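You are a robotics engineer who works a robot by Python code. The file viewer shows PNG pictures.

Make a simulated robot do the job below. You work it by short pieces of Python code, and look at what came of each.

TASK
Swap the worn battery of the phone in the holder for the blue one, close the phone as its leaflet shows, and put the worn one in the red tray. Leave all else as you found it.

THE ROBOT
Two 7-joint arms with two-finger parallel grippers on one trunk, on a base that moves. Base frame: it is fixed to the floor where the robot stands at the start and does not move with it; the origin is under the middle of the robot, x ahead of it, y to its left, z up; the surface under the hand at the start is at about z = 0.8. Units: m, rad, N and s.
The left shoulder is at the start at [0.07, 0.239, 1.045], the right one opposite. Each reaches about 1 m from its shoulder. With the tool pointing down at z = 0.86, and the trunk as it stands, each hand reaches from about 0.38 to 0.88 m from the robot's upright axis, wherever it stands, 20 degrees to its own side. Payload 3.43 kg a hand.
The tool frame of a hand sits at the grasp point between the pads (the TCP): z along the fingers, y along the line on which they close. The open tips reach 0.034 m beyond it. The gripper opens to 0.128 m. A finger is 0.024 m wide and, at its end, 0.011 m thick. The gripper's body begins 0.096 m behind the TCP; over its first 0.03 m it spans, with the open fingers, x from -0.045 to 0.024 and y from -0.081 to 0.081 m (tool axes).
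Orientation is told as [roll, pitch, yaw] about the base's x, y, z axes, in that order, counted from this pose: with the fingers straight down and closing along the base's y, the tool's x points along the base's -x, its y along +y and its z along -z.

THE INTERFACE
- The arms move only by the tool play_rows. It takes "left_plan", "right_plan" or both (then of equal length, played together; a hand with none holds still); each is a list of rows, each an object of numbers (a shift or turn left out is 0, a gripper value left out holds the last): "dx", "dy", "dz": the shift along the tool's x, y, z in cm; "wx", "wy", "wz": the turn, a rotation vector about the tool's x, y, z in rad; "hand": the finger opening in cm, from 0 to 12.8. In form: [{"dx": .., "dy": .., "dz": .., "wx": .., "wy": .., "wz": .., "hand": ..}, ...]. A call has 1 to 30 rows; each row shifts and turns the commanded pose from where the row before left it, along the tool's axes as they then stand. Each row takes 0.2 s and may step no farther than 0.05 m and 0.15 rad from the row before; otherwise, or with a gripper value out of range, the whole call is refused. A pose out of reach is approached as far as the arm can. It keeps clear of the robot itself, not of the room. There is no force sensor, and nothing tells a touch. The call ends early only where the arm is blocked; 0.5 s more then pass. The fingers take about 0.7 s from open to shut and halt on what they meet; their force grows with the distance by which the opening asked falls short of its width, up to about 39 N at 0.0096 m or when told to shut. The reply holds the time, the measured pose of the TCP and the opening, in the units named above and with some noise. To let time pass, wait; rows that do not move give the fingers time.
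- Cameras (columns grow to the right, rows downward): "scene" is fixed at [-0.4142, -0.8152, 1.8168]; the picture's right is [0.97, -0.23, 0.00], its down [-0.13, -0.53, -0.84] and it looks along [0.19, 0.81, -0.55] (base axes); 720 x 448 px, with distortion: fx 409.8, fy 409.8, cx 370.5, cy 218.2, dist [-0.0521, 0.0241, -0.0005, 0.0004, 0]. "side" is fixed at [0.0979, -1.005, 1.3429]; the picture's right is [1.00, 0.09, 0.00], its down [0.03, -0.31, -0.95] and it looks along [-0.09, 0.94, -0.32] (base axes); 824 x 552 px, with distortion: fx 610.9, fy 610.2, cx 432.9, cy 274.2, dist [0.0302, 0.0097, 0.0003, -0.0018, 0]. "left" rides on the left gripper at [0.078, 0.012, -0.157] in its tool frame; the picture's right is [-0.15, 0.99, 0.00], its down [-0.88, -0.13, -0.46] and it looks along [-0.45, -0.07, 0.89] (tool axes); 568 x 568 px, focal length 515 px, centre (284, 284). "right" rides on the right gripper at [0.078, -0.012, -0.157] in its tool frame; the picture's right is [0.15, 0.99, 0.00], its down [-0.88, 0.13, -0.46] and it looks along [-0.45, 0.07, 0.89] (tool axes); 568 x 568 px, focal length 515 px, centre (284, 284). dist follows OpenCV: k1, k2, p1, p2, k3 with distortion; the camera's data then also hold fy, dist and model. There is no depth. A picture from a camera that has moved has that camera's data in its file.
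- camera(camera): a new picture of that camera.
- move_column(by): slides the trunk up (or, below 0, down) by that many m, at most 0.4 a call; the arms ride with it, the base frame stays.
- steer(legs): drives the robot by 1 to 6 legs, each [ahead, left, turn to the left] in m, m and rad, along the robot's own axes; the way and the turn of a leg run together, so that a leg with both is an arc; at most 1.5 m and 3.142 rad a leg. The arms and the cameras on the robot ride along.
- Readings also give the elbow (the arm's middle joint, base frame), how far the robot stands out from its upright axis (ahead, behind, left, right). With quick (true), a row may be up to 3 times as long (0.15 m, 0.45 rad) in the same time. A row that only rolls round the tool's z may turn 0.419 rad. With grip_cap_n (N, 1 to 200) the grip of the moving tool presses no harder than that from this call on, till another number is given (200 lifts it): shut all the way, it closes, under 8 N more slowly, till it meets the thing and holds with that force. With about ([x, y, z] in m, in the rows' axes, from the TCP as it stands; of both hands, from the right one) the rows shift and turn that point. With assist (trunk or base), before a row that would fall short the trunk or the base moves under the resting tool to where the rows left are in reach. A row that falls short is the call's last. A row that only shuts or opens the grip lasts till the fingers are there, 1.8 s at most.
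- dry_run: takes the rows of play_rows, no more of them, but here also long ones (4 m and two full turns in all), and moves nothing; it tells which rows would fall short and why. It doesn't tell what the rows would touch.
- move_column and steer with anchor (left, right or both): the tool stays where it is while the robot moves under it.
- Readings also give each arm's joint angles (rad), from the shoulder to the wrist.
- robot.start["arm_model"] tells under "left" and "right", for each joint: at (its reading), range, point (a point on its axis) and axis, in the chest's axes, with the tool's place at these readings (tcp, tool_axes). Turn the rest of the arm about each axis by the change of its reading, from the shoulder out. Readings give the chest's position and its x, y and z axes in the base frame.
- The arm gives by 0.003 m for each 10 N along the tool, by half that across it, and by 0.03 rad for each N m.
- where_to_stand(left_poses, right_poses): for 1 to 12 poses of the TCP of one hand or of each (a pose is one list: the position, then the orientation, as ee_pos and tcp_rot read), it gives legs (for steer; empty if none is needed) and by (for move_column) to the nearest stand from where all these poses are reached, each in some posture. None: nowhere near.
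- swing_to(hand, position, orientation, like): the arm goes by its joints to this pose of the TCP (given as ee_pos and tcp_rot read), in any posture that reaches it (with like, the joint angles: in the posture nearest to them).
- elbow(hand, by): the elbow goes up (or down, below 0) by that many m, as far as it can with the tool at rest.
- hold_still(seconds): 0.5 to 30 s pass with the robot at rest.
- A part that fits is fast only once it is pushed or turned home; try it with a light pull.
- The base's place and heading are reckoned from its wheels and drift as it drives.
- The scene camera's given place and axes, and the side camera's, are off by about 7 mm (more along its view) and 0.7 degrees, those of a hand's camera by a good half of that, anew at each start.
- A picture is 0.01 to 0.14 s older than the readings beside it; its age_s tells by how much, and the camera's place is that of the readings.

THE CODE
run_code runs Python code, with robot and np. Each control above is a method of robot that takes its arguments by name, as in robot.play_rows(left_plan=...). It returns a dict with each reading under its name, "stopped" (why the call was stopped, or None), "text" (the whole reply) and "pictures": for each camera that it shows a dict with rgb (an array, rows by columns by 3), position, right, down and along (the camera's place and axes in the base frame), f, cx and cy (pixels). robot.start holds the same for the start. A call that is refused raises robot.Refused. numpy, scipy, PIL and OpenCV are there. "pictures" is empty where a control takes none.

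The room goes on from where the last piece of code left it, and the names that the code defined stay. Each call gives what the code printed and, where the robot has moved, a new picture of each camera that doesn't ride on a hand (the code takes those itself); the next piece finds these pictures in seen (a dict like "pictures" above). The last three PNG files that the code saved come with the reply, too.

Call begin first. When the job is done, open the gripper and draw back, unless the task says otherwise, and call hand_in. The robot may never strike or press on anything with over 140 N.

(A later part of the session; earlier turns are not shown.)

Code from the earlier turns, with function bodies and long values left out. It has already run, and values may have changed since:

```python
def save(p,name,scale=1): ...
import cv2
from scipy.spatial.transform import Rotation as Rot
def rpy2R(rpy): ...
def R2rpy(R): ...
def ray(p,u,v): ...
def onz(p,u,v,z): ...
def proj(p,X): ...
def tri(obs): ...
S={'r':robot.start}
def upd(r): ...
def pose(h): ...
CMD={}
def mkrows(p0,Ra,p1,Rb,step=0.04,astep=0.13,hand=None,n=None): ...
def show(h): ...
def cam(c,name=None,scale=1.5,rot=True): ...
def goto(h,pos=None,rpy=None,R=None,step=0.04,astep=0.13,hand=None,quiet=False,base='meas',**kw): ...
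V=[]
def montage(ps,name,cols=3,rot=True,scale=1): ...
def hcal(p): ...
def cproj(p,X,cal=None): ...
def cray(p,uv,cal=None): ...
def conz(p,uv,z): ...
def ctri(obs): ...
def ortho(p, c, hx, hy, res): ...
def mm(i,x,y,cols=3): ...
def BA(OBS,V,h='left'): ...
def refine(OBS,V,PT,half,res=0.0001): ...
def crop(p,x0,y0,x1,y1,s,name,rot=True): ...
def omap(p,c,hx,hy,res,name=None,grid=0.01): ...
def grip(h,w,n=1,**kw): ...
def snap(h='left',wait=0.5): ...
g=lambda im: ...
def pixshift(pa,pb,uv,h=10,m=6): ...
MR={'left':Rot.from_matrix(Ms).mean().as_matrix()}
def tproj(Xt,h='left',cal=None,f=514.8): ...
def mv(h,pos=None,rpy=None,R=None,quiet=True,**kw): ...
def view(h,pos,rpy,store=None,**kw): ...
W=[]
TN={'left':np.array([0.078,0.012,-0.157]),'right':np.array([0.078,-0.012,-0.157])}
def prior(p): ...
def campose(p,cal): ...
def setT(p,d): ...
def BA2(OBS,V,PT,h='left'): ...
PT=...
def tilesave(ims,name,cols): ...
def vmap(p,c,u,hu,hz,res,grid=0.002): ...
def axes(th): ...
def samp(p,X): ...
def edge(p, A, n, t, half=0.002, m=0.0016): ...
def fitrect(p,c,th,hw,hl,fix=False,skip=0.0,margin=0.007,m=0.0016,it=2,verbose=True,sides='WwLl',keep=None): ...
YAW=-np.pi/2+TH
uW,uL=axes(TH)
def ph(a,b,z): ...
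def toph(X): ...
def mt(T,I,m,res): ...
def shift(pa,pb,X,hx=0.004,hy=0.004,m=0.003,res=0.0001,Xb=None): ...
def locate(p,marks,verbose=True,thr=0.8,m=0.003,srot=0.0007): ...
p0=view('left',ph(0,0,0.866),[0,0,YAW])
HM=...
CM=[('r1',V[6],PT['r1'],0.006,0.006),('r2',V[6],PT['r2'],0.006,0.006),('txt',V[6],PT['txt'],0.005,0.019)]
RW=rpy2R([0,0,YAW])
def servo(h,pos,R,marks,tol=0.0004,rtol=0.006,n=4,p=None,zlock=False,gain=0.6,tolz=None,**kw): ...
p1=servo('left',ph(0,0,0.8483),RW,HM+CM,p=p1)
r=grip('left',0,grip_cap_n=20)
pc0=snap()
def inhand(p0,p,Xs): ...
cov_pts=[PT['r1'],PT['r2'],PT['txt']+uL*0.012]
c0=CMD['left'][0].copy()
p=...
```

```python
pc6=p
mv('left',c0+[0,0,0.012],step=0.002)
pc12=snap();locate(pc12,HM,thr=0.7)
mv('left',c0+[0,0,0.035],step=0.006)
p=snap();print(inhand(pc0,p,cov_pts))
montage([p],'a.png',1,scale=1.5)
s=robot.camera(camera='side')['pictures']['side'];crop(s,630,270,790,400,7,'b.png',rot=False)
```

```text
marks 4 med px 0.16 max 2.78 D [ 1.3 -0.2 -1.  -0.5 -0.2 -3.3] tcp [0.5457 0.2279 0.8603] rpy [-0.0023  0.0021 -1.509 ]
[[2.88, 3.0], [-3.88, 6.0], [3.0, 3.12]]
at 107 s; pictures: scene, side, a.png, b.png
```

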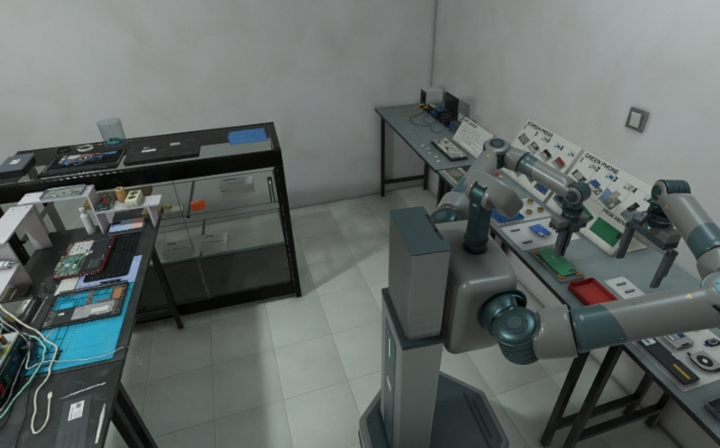

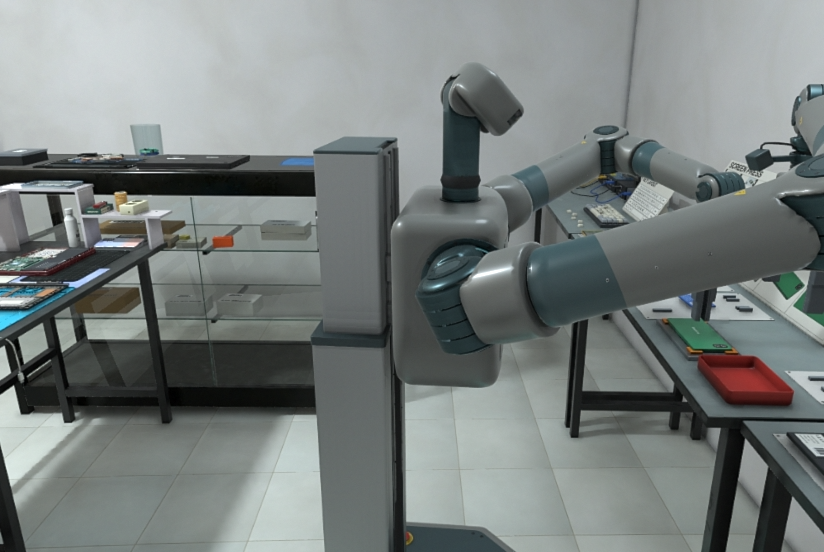

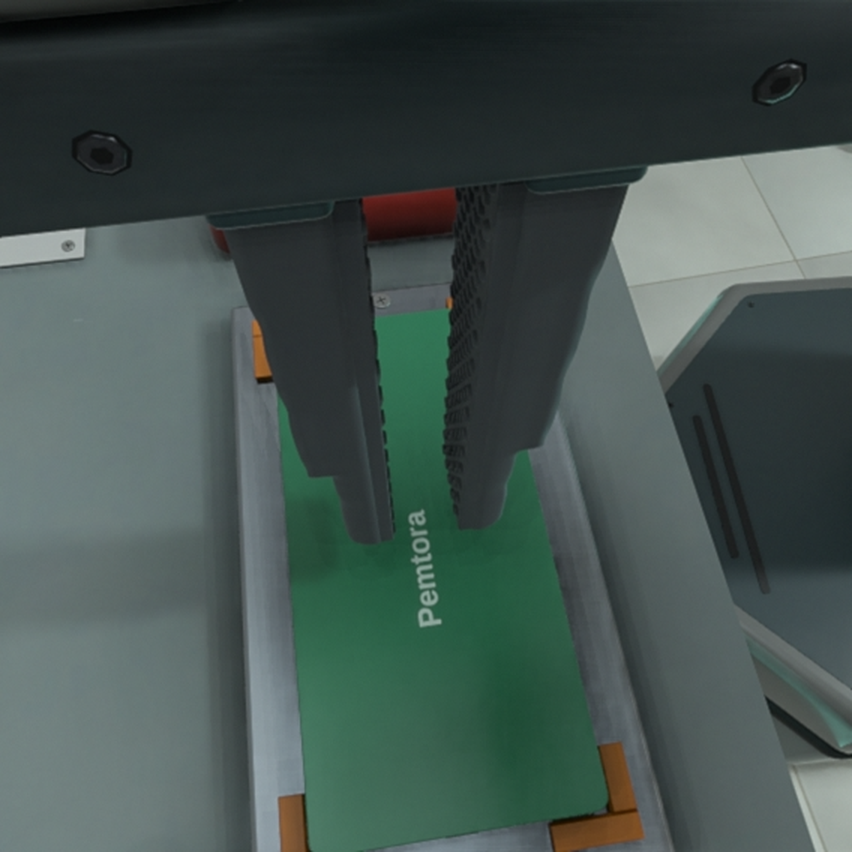

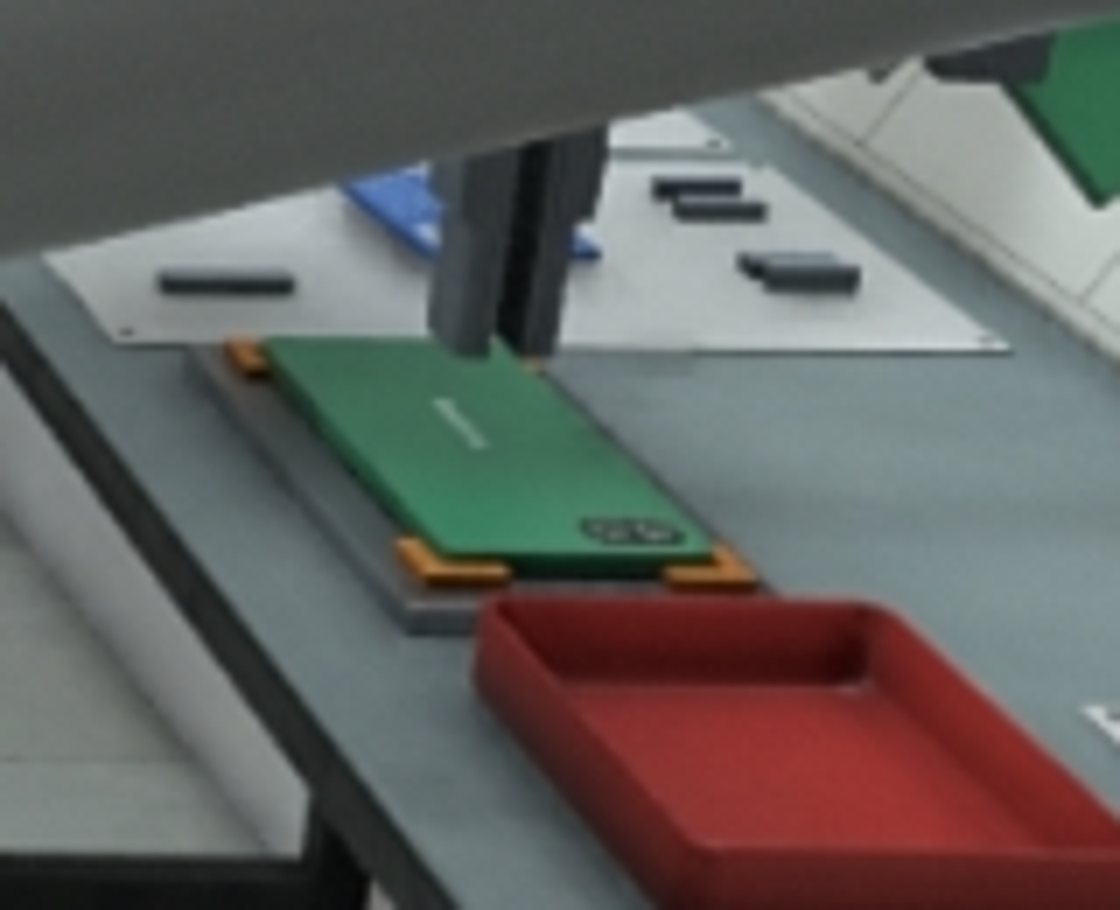

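```python
print(pc6['w'],pc12['w'],p['w'],inhand(pc0,pc12,cov_pts));print(S['r']['text'])
montage([pc6,pc12],'a.png',2,scale=1.5)
```

```text
0.0756 0.0756 0.0199 [[0.0, 0.0], [0.0, 0.0], [0.0, 0.0]]
t: 106.5
left_ee_pos: [0.5474, 0.2281, 0.8836]
left_tcp_rot: [-0.004, 0.0, -1.504]
left_grip_width: 0.0199
left_joint angles: [1.974, 0.778, -1.902, 1.984, 1.817, -1.422, -0.363]
left_elbow: [0.3735, 0.5188, 1.1651]
right_ee_pos: [0.5601, -0.0808, 1.0504]
right_tcp_rot: [-0.001, 0.003, -0.008]
right_grip_width: 0.1281
right_joint angles: [2.002, 0.429, -1.522, 1.672, -1.155, 1.749, -1.845]
right_elbow: [0.4367, -0.3892, 1.2149]
trunk travel left (down, up): [-0.525, 0.415]
robot x, y, heading: [0.0006, 0.0004, 0.001]
stands out: [0.613, 0.299, 0.597, 0.456]
chest position: [0.0057, 0.0012, 1.0458]
chest axes: [[1.0, 0.0, -0.0043], [0.0, 1.0, -0.0007], [0.0043, 0.0007, 1.0]]
at 107 s; pictures: a.png
```

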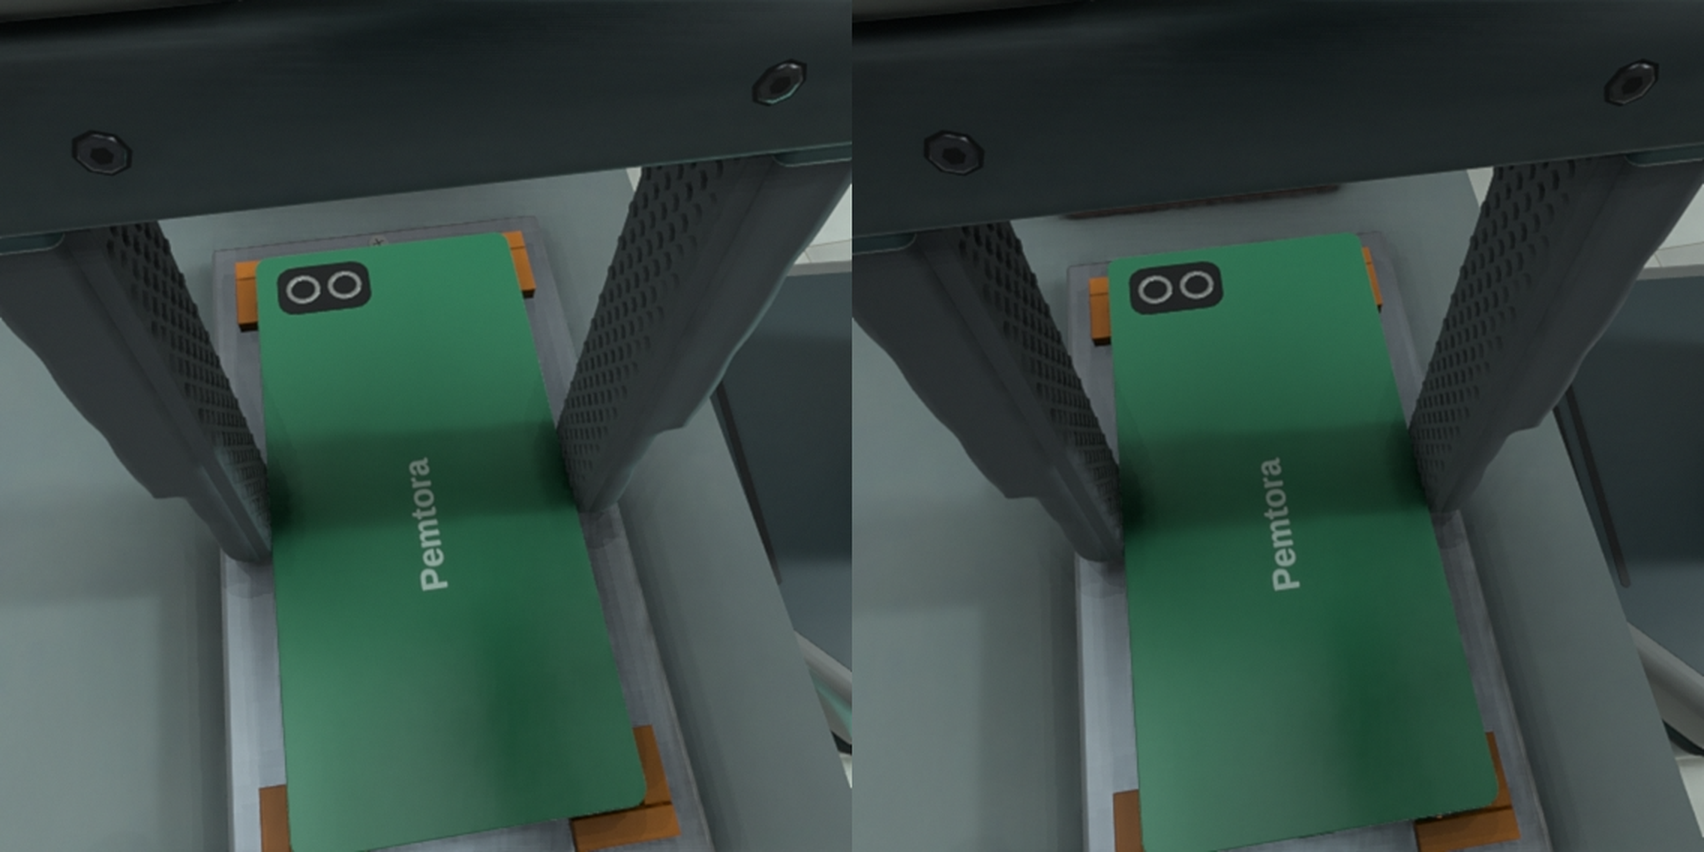

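```python
upd(robot.hold_still(seconds=0.5));show('left')
grip('left',11)
mv('left',ph(0,0,0.90))
p=snap();locate(p,HM);show('left')
for nm,ref,X,hx,hy in CM: print(nm,shift(ref,p,X,hx,hy))
fitrect(p,[0.5463,0.2286,0.8193],0.063,0.038,0.078,margin=0.02)
pa=p
q=view('left',[0.52,0.25,0.90],[0,-0.35,0],hand=12.8);locate(q,HM[:2])
for nm,ref,X,hx,hy in CM: print(nm,shift(ref,q,X,hx,hy))
montage([pa,q],'a.png',2,scale=1.5)
tilesave([vmap(V[1],ph(-0.038,0,0.815),-uL,0.085,0.01,0.0001),vmap(q,ph(-0.038,0,0.815),-uL,0.085,0.01,0.0001)],'c.png',1)
```

```text
left pos [0.5477 0.2282 0.8836] rpy [-0.004  0.002 -1.504] w 0.0003 t 107.6 stopped None
 marks 10 med px 0.15 max 0.48 D [ 0.7  0.3 -0.3 -0.1 -0.1 -0.1] tcp [0.5462 0.2279 0.901 ] rpy [-5.000e-03 -4.000e-04 -1.505e+00]
left pos [0.546  0.2274 0.9016] rpy [-0.005  0.    -1.504] w 0.1097 t 110.1 stopped None
r1 (array([2.e-04, 1.e-04]), 0.9824337363243103)
r2 (array([2.e-04, 1.e-04]), 0.9848045110702515)
txt (array([1.e-04, 0.e+00]), 0.970530092716217)
rect c [0.54662 0.22881 0.8193 ] th 0.0675 W 0.0759 L 0.1577 med res 0.05 mm {'W': 28, 'w': 29, 'L': 12, 'l': 15}
[0.52 0.25 0.9 ] [-0.3 -0.5  1.  -0.9 -1.   0.7]
 marks 1 med px 0.01 max 0.01 D [-0.7  0.1 -0.4 -0.   0.   0.1] tcp [0.519  0.2499 0.9005] rpy [-0.0007 -0.3507  0.    ]
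r1 (array([-2.e-04,  1.e-04]), 0.9532900452613831)
r2 (array([-1.e-04,  1.e-04]), 0.7427487373352051)
txt (array([-0.0002, -0.0001]), 0.991452693939209)
at 114 s; pictures: scene, side, a.png, c.png
```

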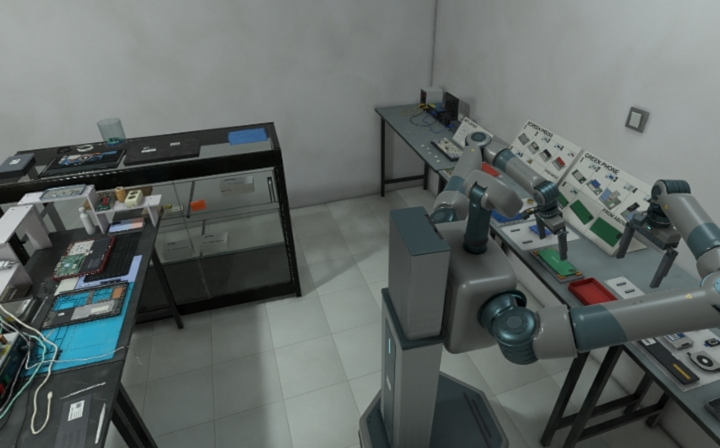

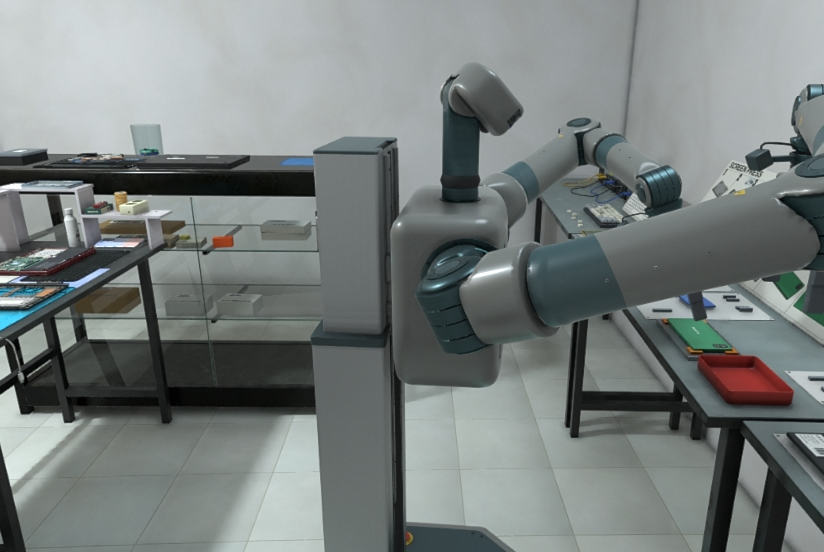

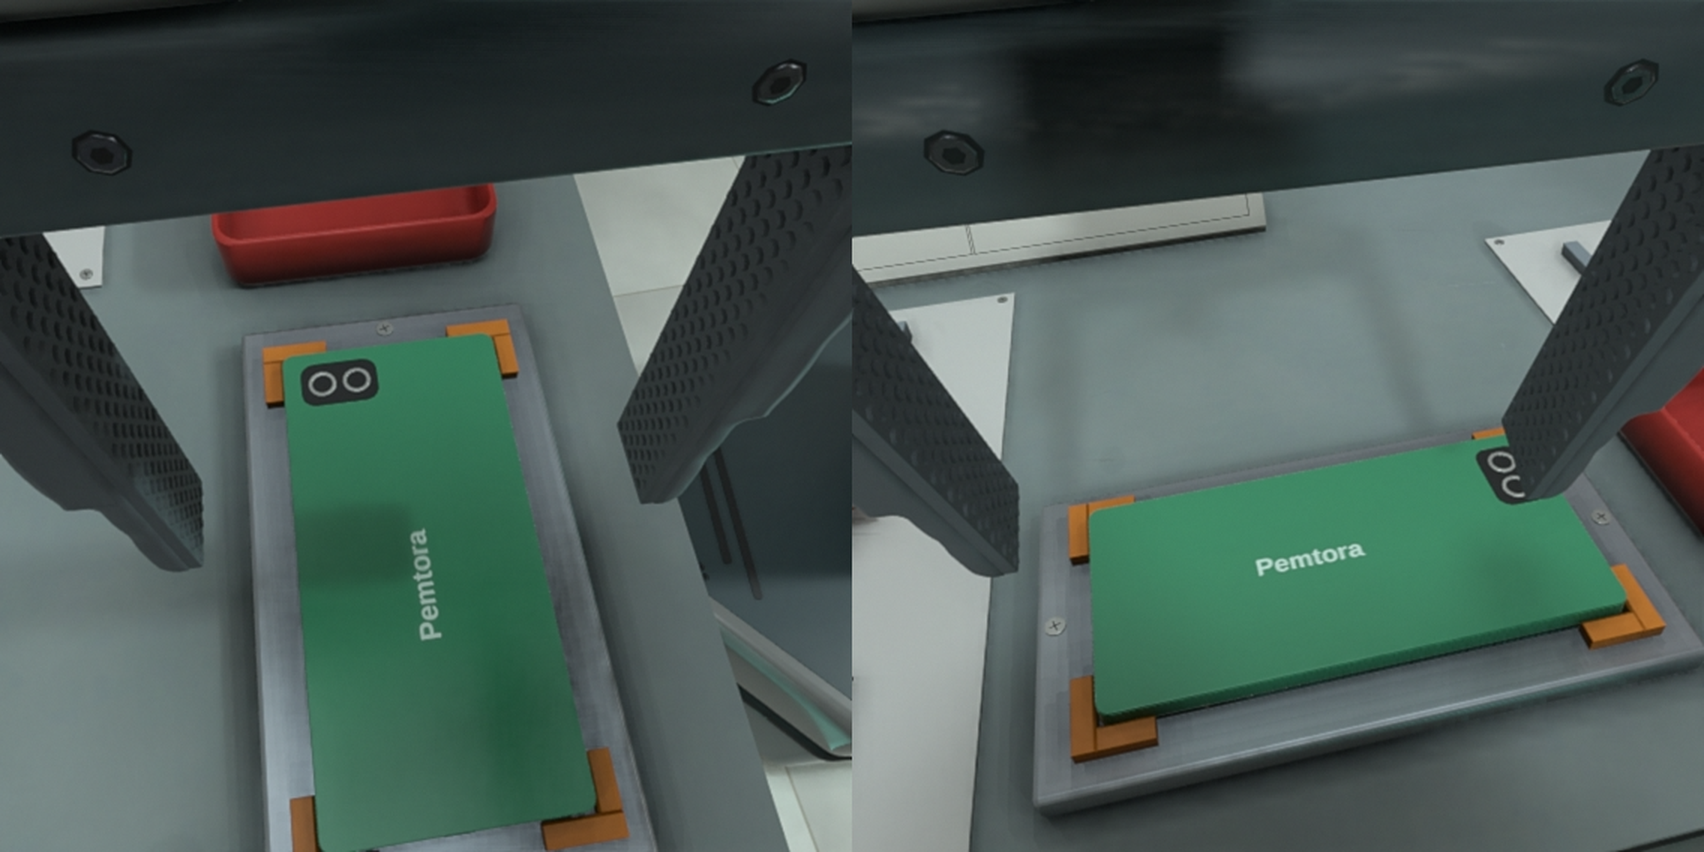

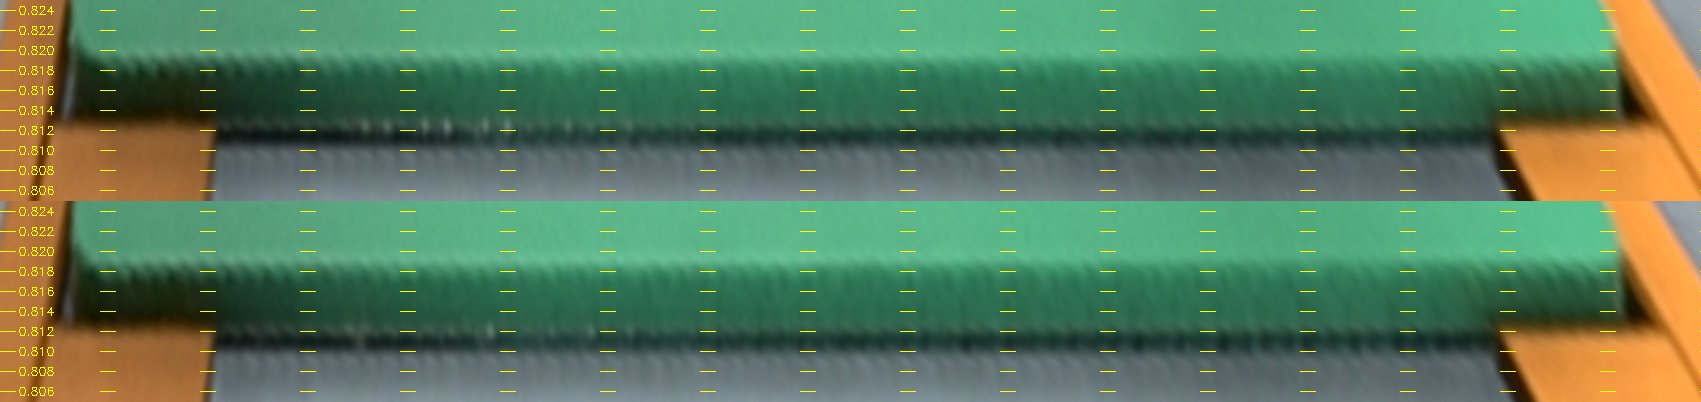

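```python
Rr=rpy2R([0,-0.95,1.2]);Cr=np.array([0.43,-0.09,0.915]);tr=Cr-Rr@TN['right'];print(tr,tr+Rr[:,2]*0.034)
rows=mkrows(*CMD['right'],np.array([tr[0],tr[1]-0.08,1.0]),Rr)+mkrows(np.array([tr[0],tr[1]-0.08,1.0]),Rr,tr,Rr)
print(len(rows),robot.dry_run(right_plan=rows)['text'])
```

```text
[0.48153151 0.0756633  0.88712216] [0.49155292 0.10143989 0.86734494]
16 every row is in reach
at 114 s; pictures: scene, side
```

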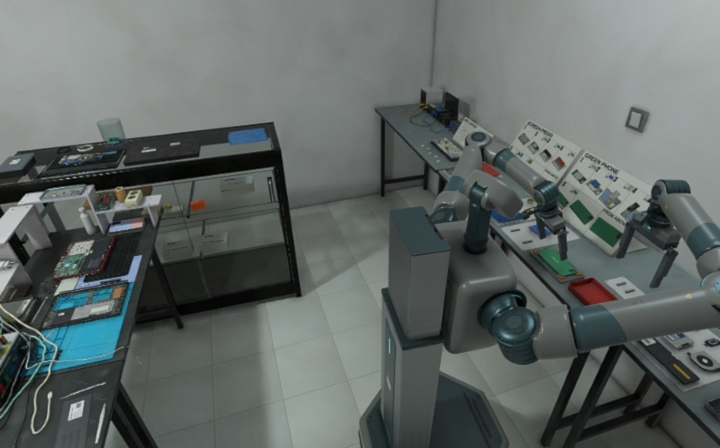

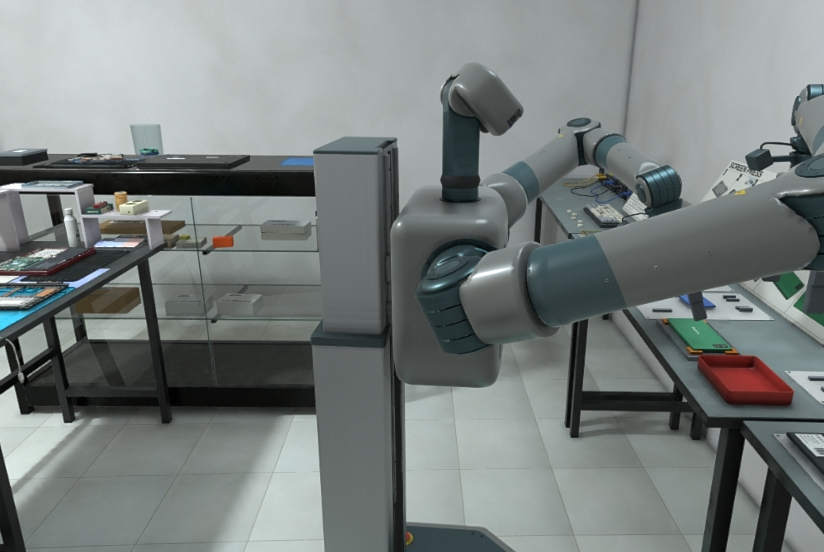

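```python
mv('left',ph(0,0,0.91),R=RW,hand=9.2)
mv('right',[tr[0],tr[1]-0.08,1.0],R=Rr)
mv('right',tr+[0,0,0.01],R=Rr,step=0.025)
MR['right']=None
pr=snap('right');show('right')
Rc=np.c_[pr['right'],pr['down'],pr['along']];print(pr['tR'].T@Rc)
Sx=np.diag([1,-1,1.]);MR['right']=Sx@MR['left']@np.diag([-1,1,1.]);print(MR['right'])
montage([pr],'a.png',1,scale=2)
```

```text
right pos [0.4819 0.0742 0.8998] rpy [-0.006 -0.952  1.208] w 0.1281 t 123.2 stopped None
[[ 1.45722580e-01 -8.81869535e-01 -4.48442545e-01]
 [ 9.89304195e-01  1.29530823e-01  6.66601329e-02]
 [-7.67842377e-04 -4.53240885e-01  8.91412565e-01]]
[[ 1.45632568e-01 -8.80656522e-01 -4.50816200e-01]
 [ 9.89338716e-01  1.29746676e-01  6.61415479e-02]
 [ 2.43917862e-04 -4.55642284e-01  8.90162934e-01]]
at 123 s; pictures: scene, side, a.png
```

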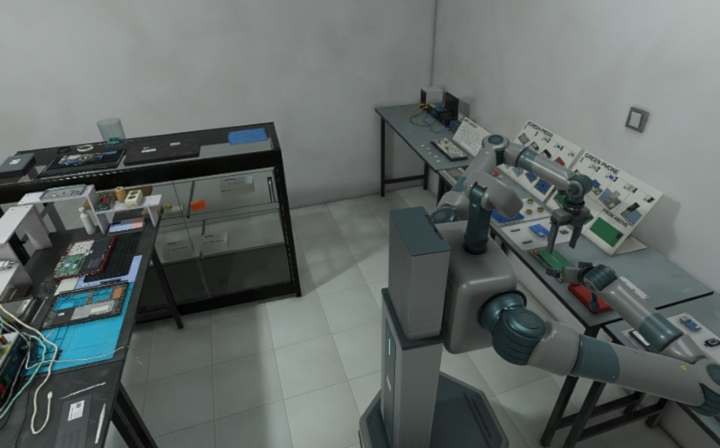

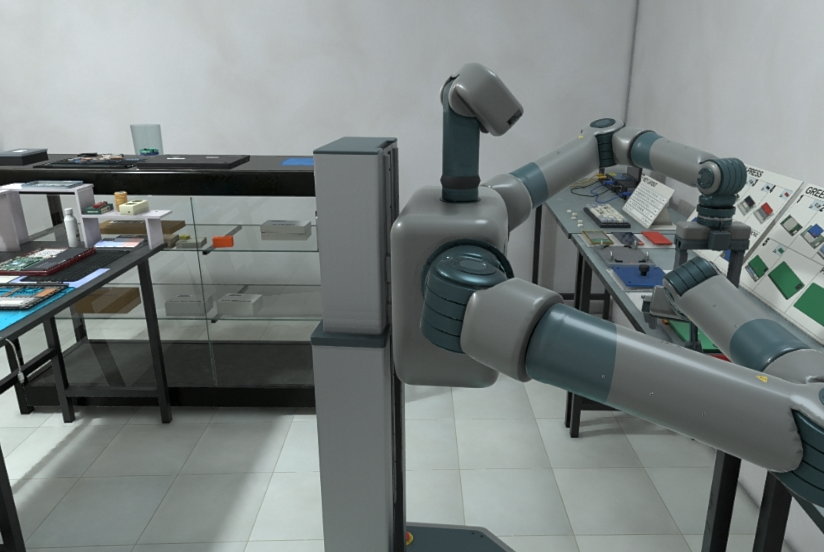

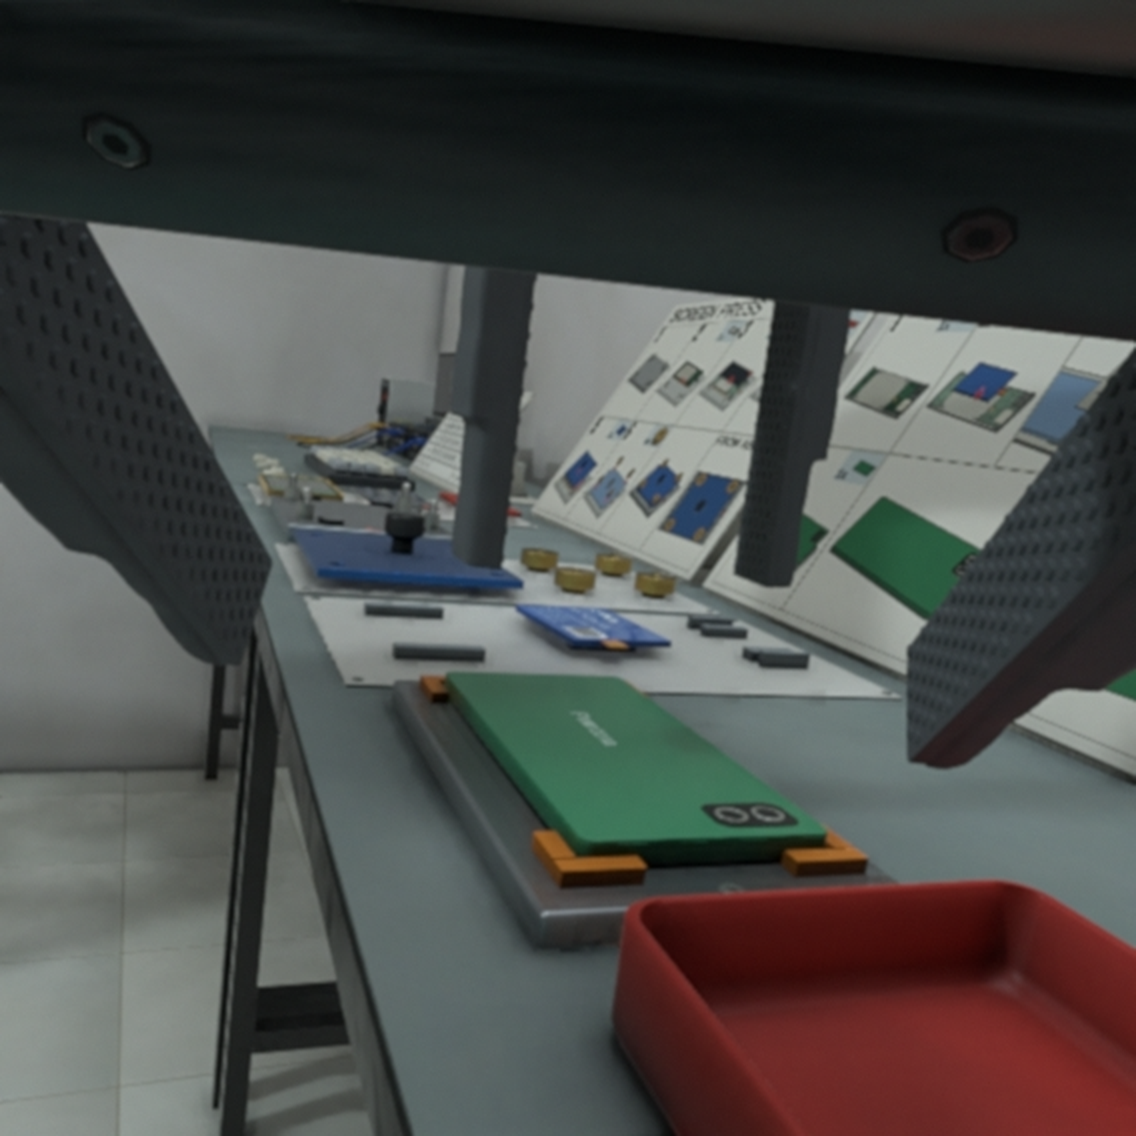

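```python
print(S['r']['right_elbow'],S['r']['right_joint angles'])
if S['r']['right_elbow'][2]<1.0:
    r=upd(robot.elbow(hand='right',by=0.08));print(r['right_elbow']);show('right')
def side(name=None,box=(170,250,470,480),s=4):
    p=robot.camera(camera='right')['pictures']['right'];p['h']='right';p['tp'],p['tR']=pose('right')
    if name: crop(p,*box,s,name)
    return p
mv('left',ph(0,0,0.862),step=0.02)
p=servo('left',ph(0,0,0.862),RW,HM+CM,n=1,tol=0.001)
mv('left',CMD['left'][0]+[0,0,0.848-0.862],step=0.005)
p1=servo('left',ph(0,0,0.848),RW,HM+CM,tol=0.0005)
side('a.png')
```

```text
[0.4462, -0.4363, 0.9843] [1.403, 0.552, -1.405, 2.356, -2.208, 0.953, -2.409]
[0.4488, -0.4426, 1.0629]
right pos [0.4805 0.075  0.8979] rpy [-0.004 -0.952  1.208] w 0.1281 t 124.4 stopped None
  err mm [-0.41 -0.13 -1.08] mrad [-0.9 -0.7 -0.9] D [-0.1 -0.4 -0.3 -0.1 -0.3 -0.7]
  err mm [-0.1   0.23 -0.09] mrad [-0.9 -0.9 -1.1] D [ 0.2 -1.  -0.3 -0.1 -0.5 -0.6]
  err mm [ 0.02  0.67 -0.46] mrad [-0.7  0.2 -2. ] D [-0.8 -0.2 -0.6  0.1 -0.2 -0.2]
  err mm [0.06 0.01 0.57] mrad [-0.5 -0.1 -1.9] D [-0.1 -0.1 -0.5 -0.1 -0.3  0.1]
  err mm [ 0.46  0.48 -0.28] mrad [-0.5 -0.7 -2.3] D [ 0.3 -0.4  0.2  0.  -0.5 -0.9]
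at 131 s; pictures: scene, side, a.png
```

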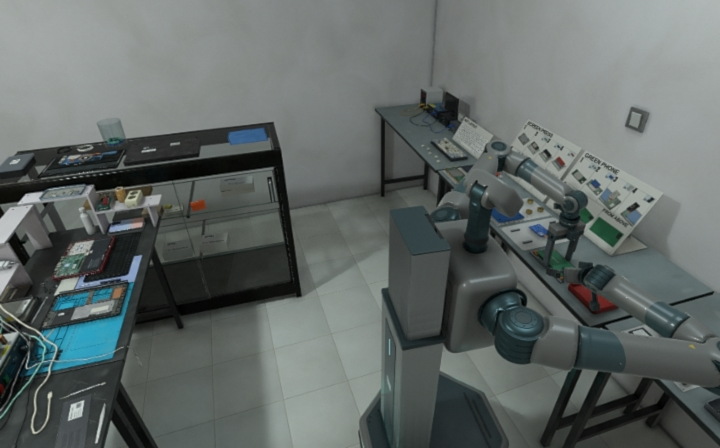

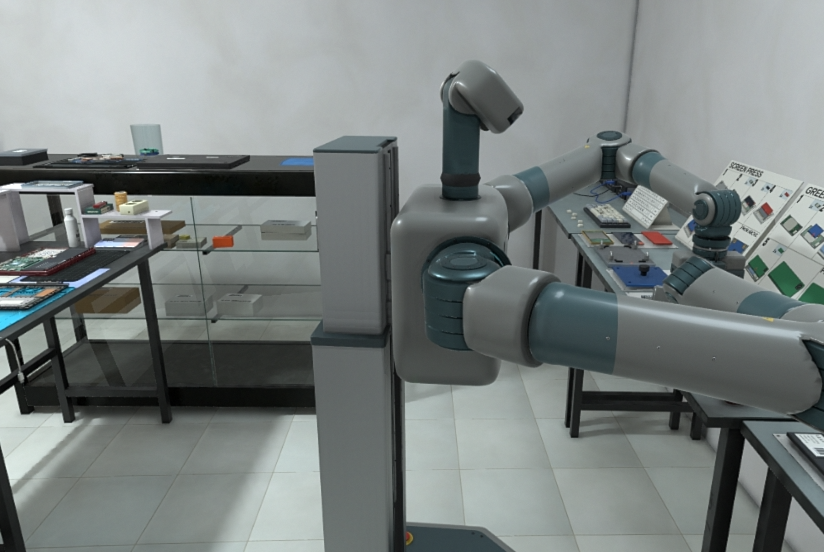

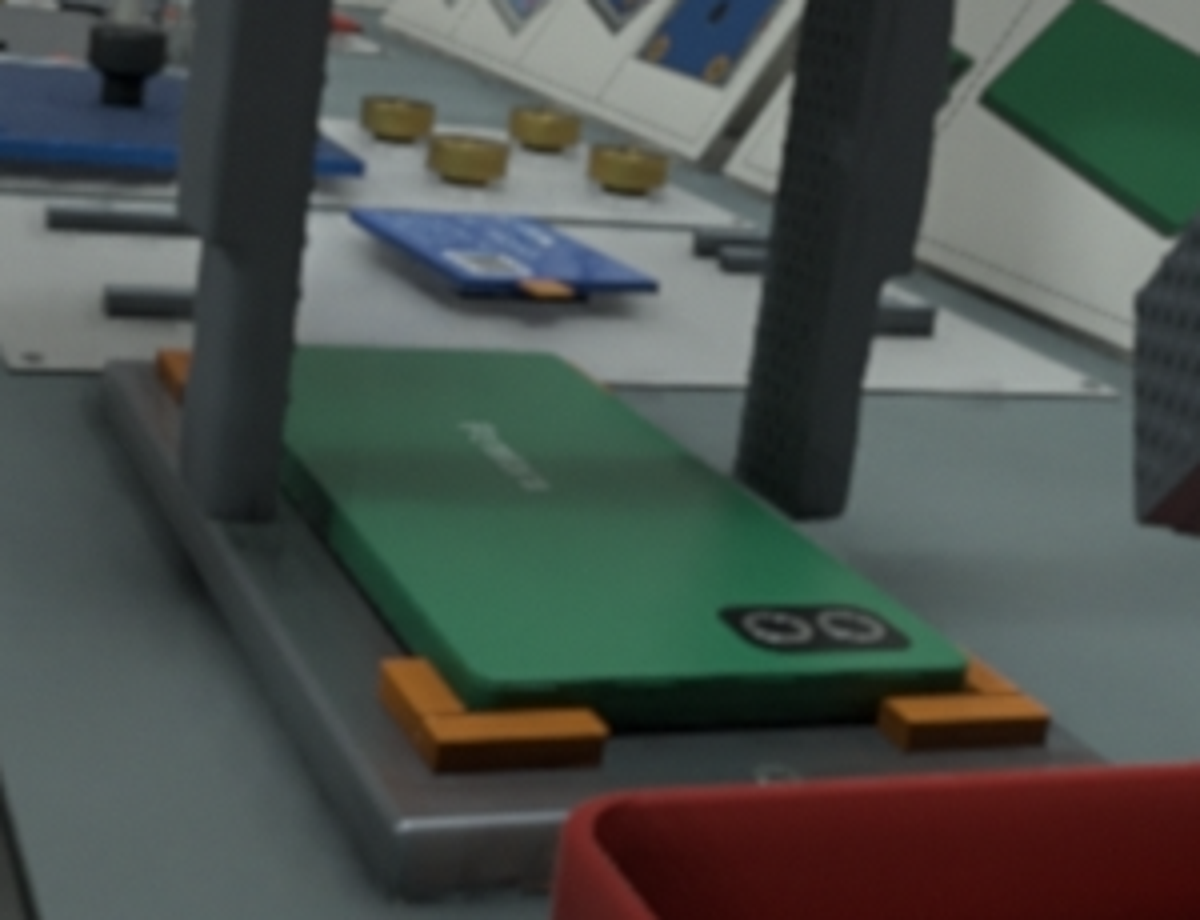

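```python
def cropa(p,box,s):
    x0,y0,x1,y1=box;a=np.ascontiguousarray(p['rgb'][::-1,::-1][y0:y1,x0:x1])
    return cv2.resize(np.clip(a*1.4,0,255).astype(np.uint8),None,fx=s,fy=s,interpolation=cv2.INTER_CUBIC)
BOX=(185,300,455,475)
r=grip('left',0,grip_cap_n=30)
pc0=snap();locate(pc0,HM);show('left');SS=[side()]
c0=CMD['left'][0].copy();CMD_cover=(c0.copy(),CMD['left'][1].copy())
for dz in (0.003,0.006,0.009):
    mv('left',c0+[0,0,dz],step=0.001)
    p=snap();locate(p,HM,thr=0.7);print(dz,'rise %.1f'%((p['T'][0][2]-pc0['T'][0][2])*1000),p['w'],inhand(pc0,p,cov_pts));SS.append(side())
tilesave([cropa(s,BOX,3) for s in SS],'a.png',2)
```

```text
marks 9 med px 0.15 max 0.56 D [ 0.8  0.2 -0.9  0.3 -0.1 -1.1] tcp [0.5463 0.229  0.8482] rpy [-2.2000e-03 -3.0000e-04 -1.5055e+00]
left pos [0.5463 0.2299 0.8485] rpy [-0.002  0.    -1.504] w 0.0751 t 132.3 stopped None
 marks 10 med px 0.16 max 0.55 D [ 0.9  0.3 -0.8  0.  -0.2 -0.7] tcp [0.5463 0.229  0.8482] rpy [-2.3000e-03 -7.0000e-04 -1.5051e+00]
0.003 rise 0.1 0.0751 [[0.0, 0.0], [0.0, 0.0], [0.0, 0.0]]
 marks 7 med px 0.14 max 0.93 D [ 0.7  0.5  0.3  0.  -0.1  0.1] tcp [0.5459 0.2288 0.854 ] rpy [-1.4000e-03  2.0000e-04 -1.5054e+00]
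0.006 rise 5.8 0.0751 [[0.0, 0.0], [0.0, 0.0], [0.0, 0.0]]
 marks 7 med px 0.44 max 1.53 D [ 0.5 -0.3 -0.1 -0.  -0.4  0. ] tcp [0.5458 0.2292 0.8565] rpy [-1.8000e-03 -1.0000e-03 -1.5055e+00]
0.009 rise 8.3 0.0751 [[0.0, 0.0], [0.0, 0.0], [0.0, 0.0]]
at 137 s; pictures: scene, side, a.png
```

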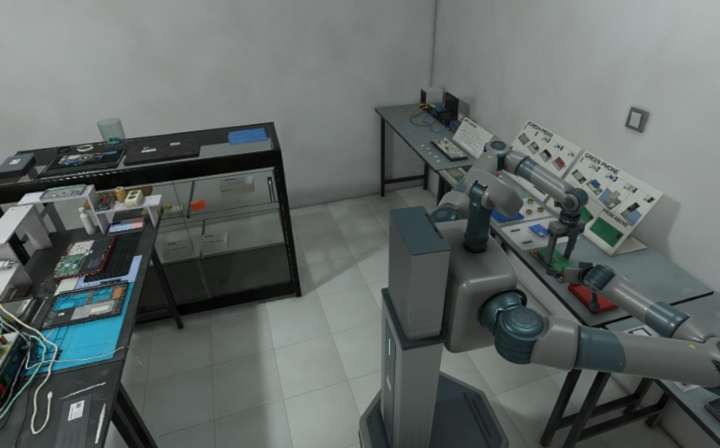

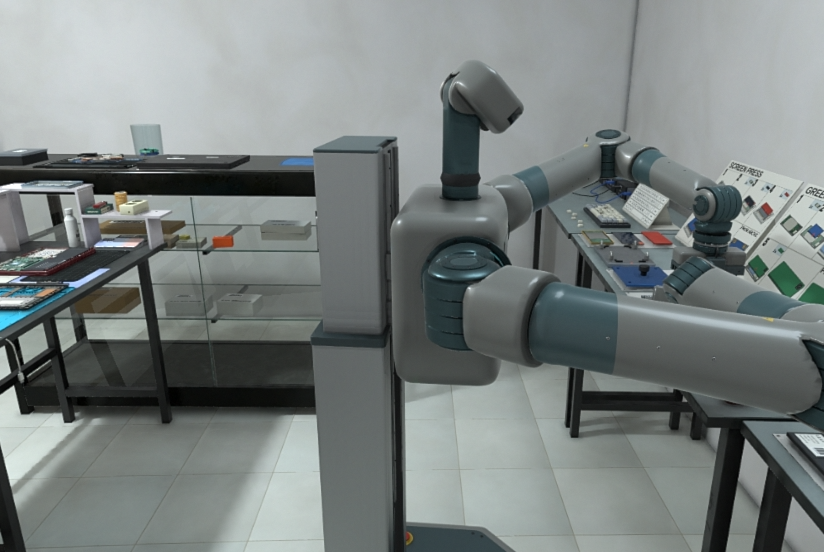

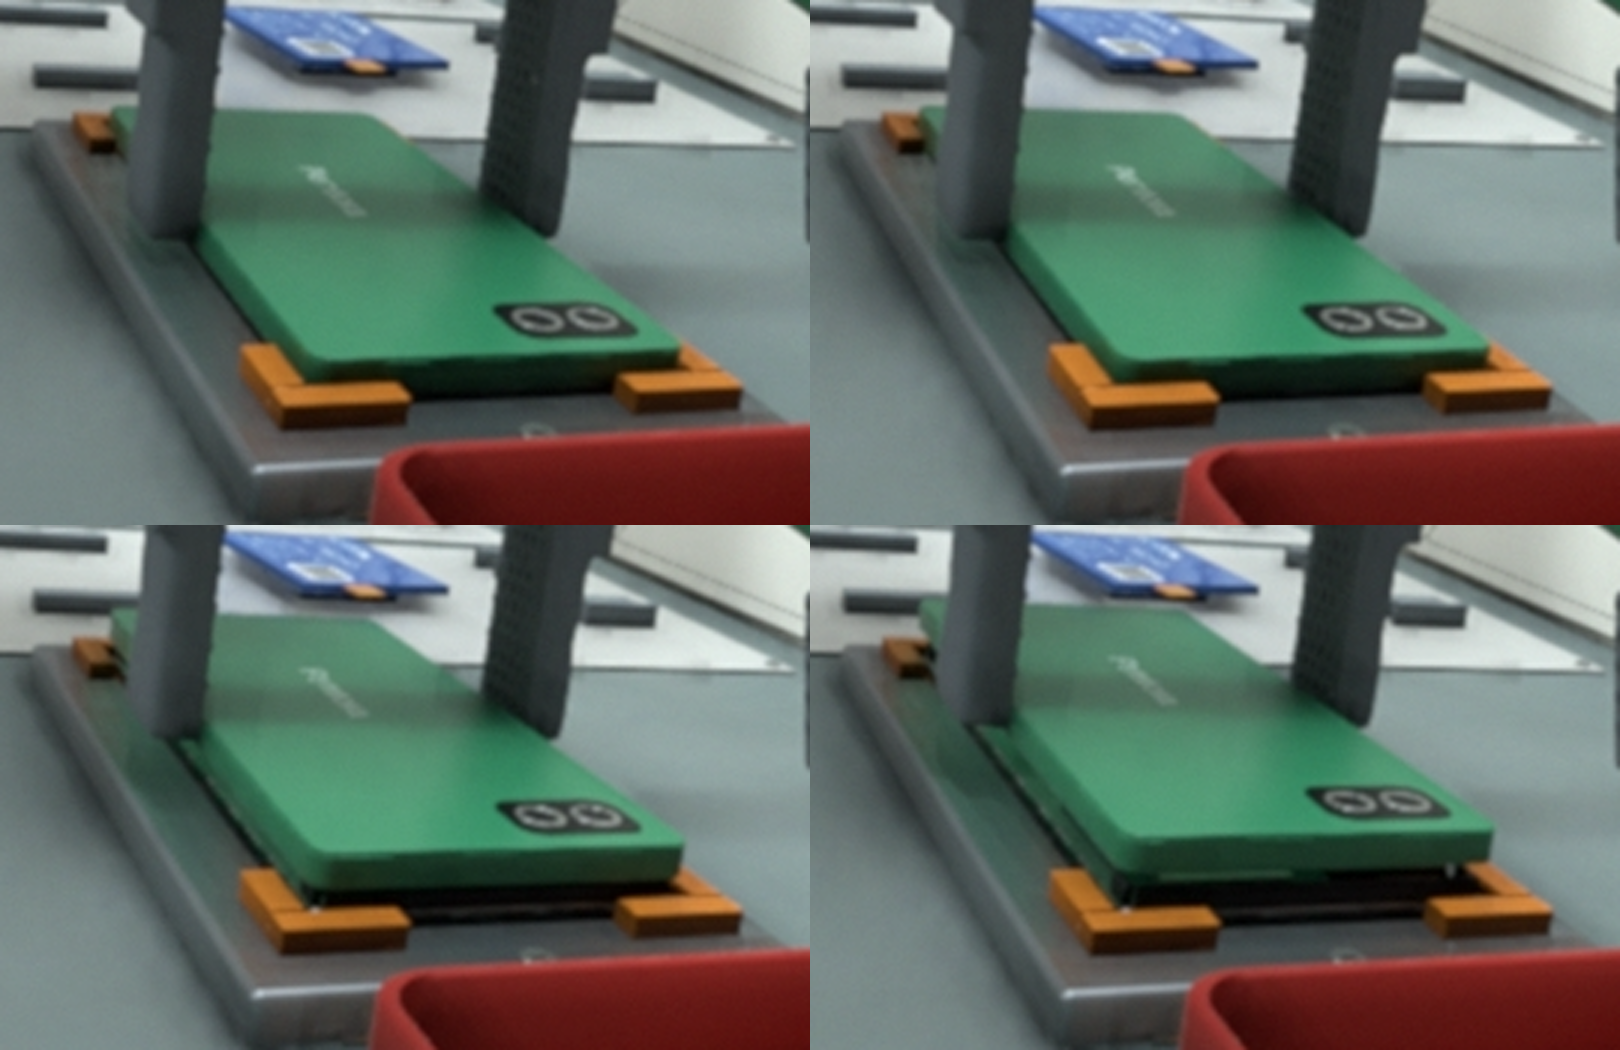

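```python
SS=[]
for dz in (0.013,0.017,0.021,0.025):
    mv('left',c0+[0,0,dz],step=0.002)
    p=snap();ih=inhand(pc0,p,cov_pts);print(dz,'rise %.1f'%((prior(p)[0][2]-pc0['T'][0][2])*1000),p['w'],ih);SS.append(side())
    if abs(np.array(ih)).max()>0.5 or p['w']<0.074: break
tilesave([cropa(s,(185,280,455,475),3) for s in SS],'a.png',2)
```

```text
0.013 rise 13.4 0.0751 [[0.0, 0.0], [0.0, 0.0], [0.0, 0.0]]
0.017 rise 17.3 0.0751 [[0.0, 0.0], [0.0, 0.0], [0.0, 0.0]]
0.021 rise 21.4 0.0751 [[0.0, 0.0], [0.0, 0.0], [0.0, 0.0]]
0.025 rise 24.8 0.0751 [[0.0, 0.0], [0.0, 0.0], [0.0, 0.0]]
at 143 s; pictures: scene, side, a.png
```

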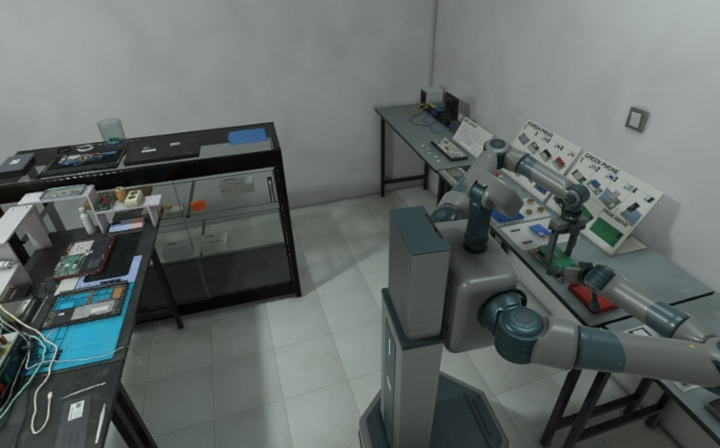

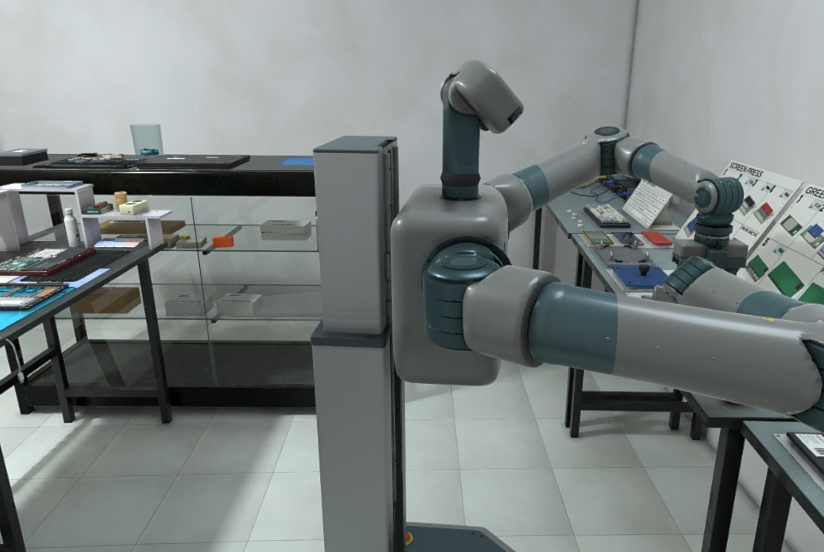

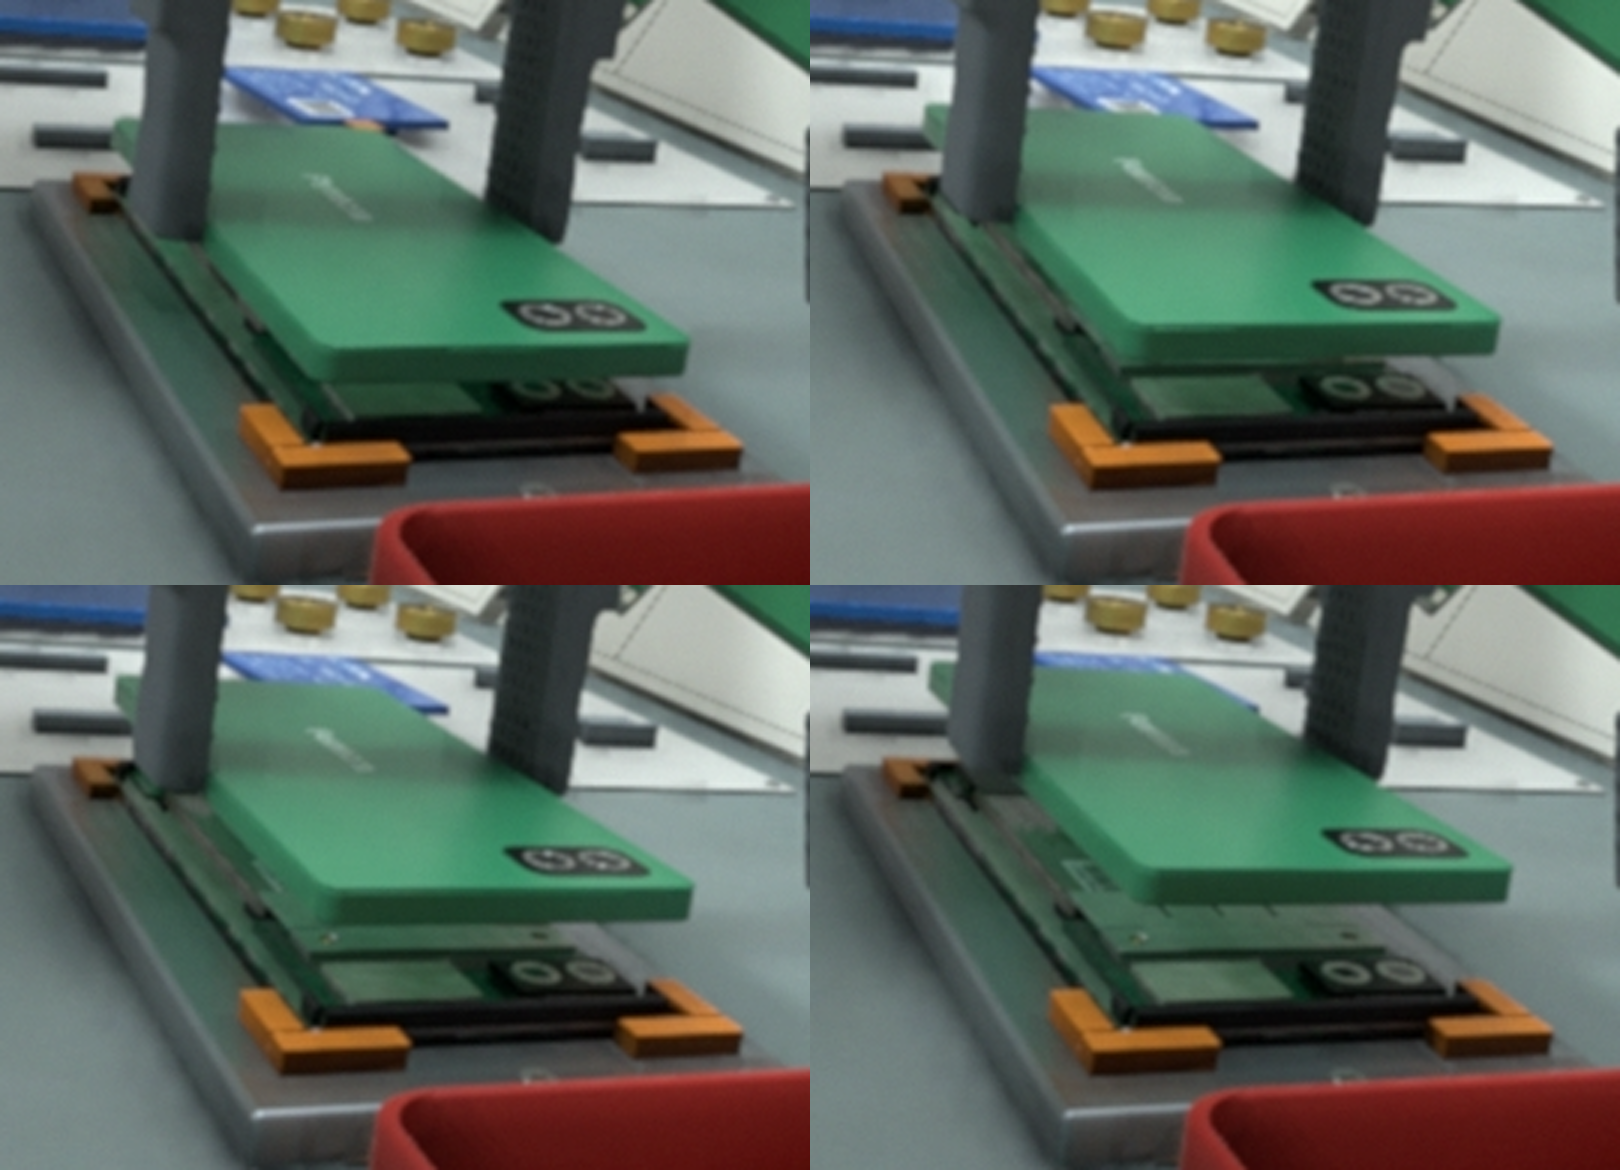

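```python
MM=[('sM',W[0],PT['sM'],0.0035,0.0035),('sM2',W[0],PT['sM2'],0.0035,0.0035),('bar',W[1],PT['bar'],0.009,0.012),('ion',W[1],PT['ion'],0.005,0.015),('sL',W[0],PT['sL'],0.0035,0.0035),('sM3',W[2],PT['sM3'],0.0035,0.0035),
('t1',W[1],np.array([0.610,0.468,0.8133]),0.005,0.012),('t2',W[1],np.array([0.590,0.468,0.8133]),0.008,0.012)]
CR=np.array([0.5134,0.432,0])
mv('left',np.r_[CR[:2],0.870],step=0.012)
p=snap();locate(p,MM);print(p['w'],inhand(pc0,p,cov_pts))
montage([p,side()],'a.png',2,scale=1.5)
```

```text
marks 2 med px 0.01 max 0.01 D [ 0.1 -0.  -0.1  0.  -0.  -0.1] tcp [0.5126 0.4339 0.8716] rpy [-2.300e-03 -1.100e-03 -1.507e+00]
0.0751 [[0.0, 0.0], [0.0, 0.0], [0.0, 0.0]]
at 147 s; pictures: scene, side, a.png
```

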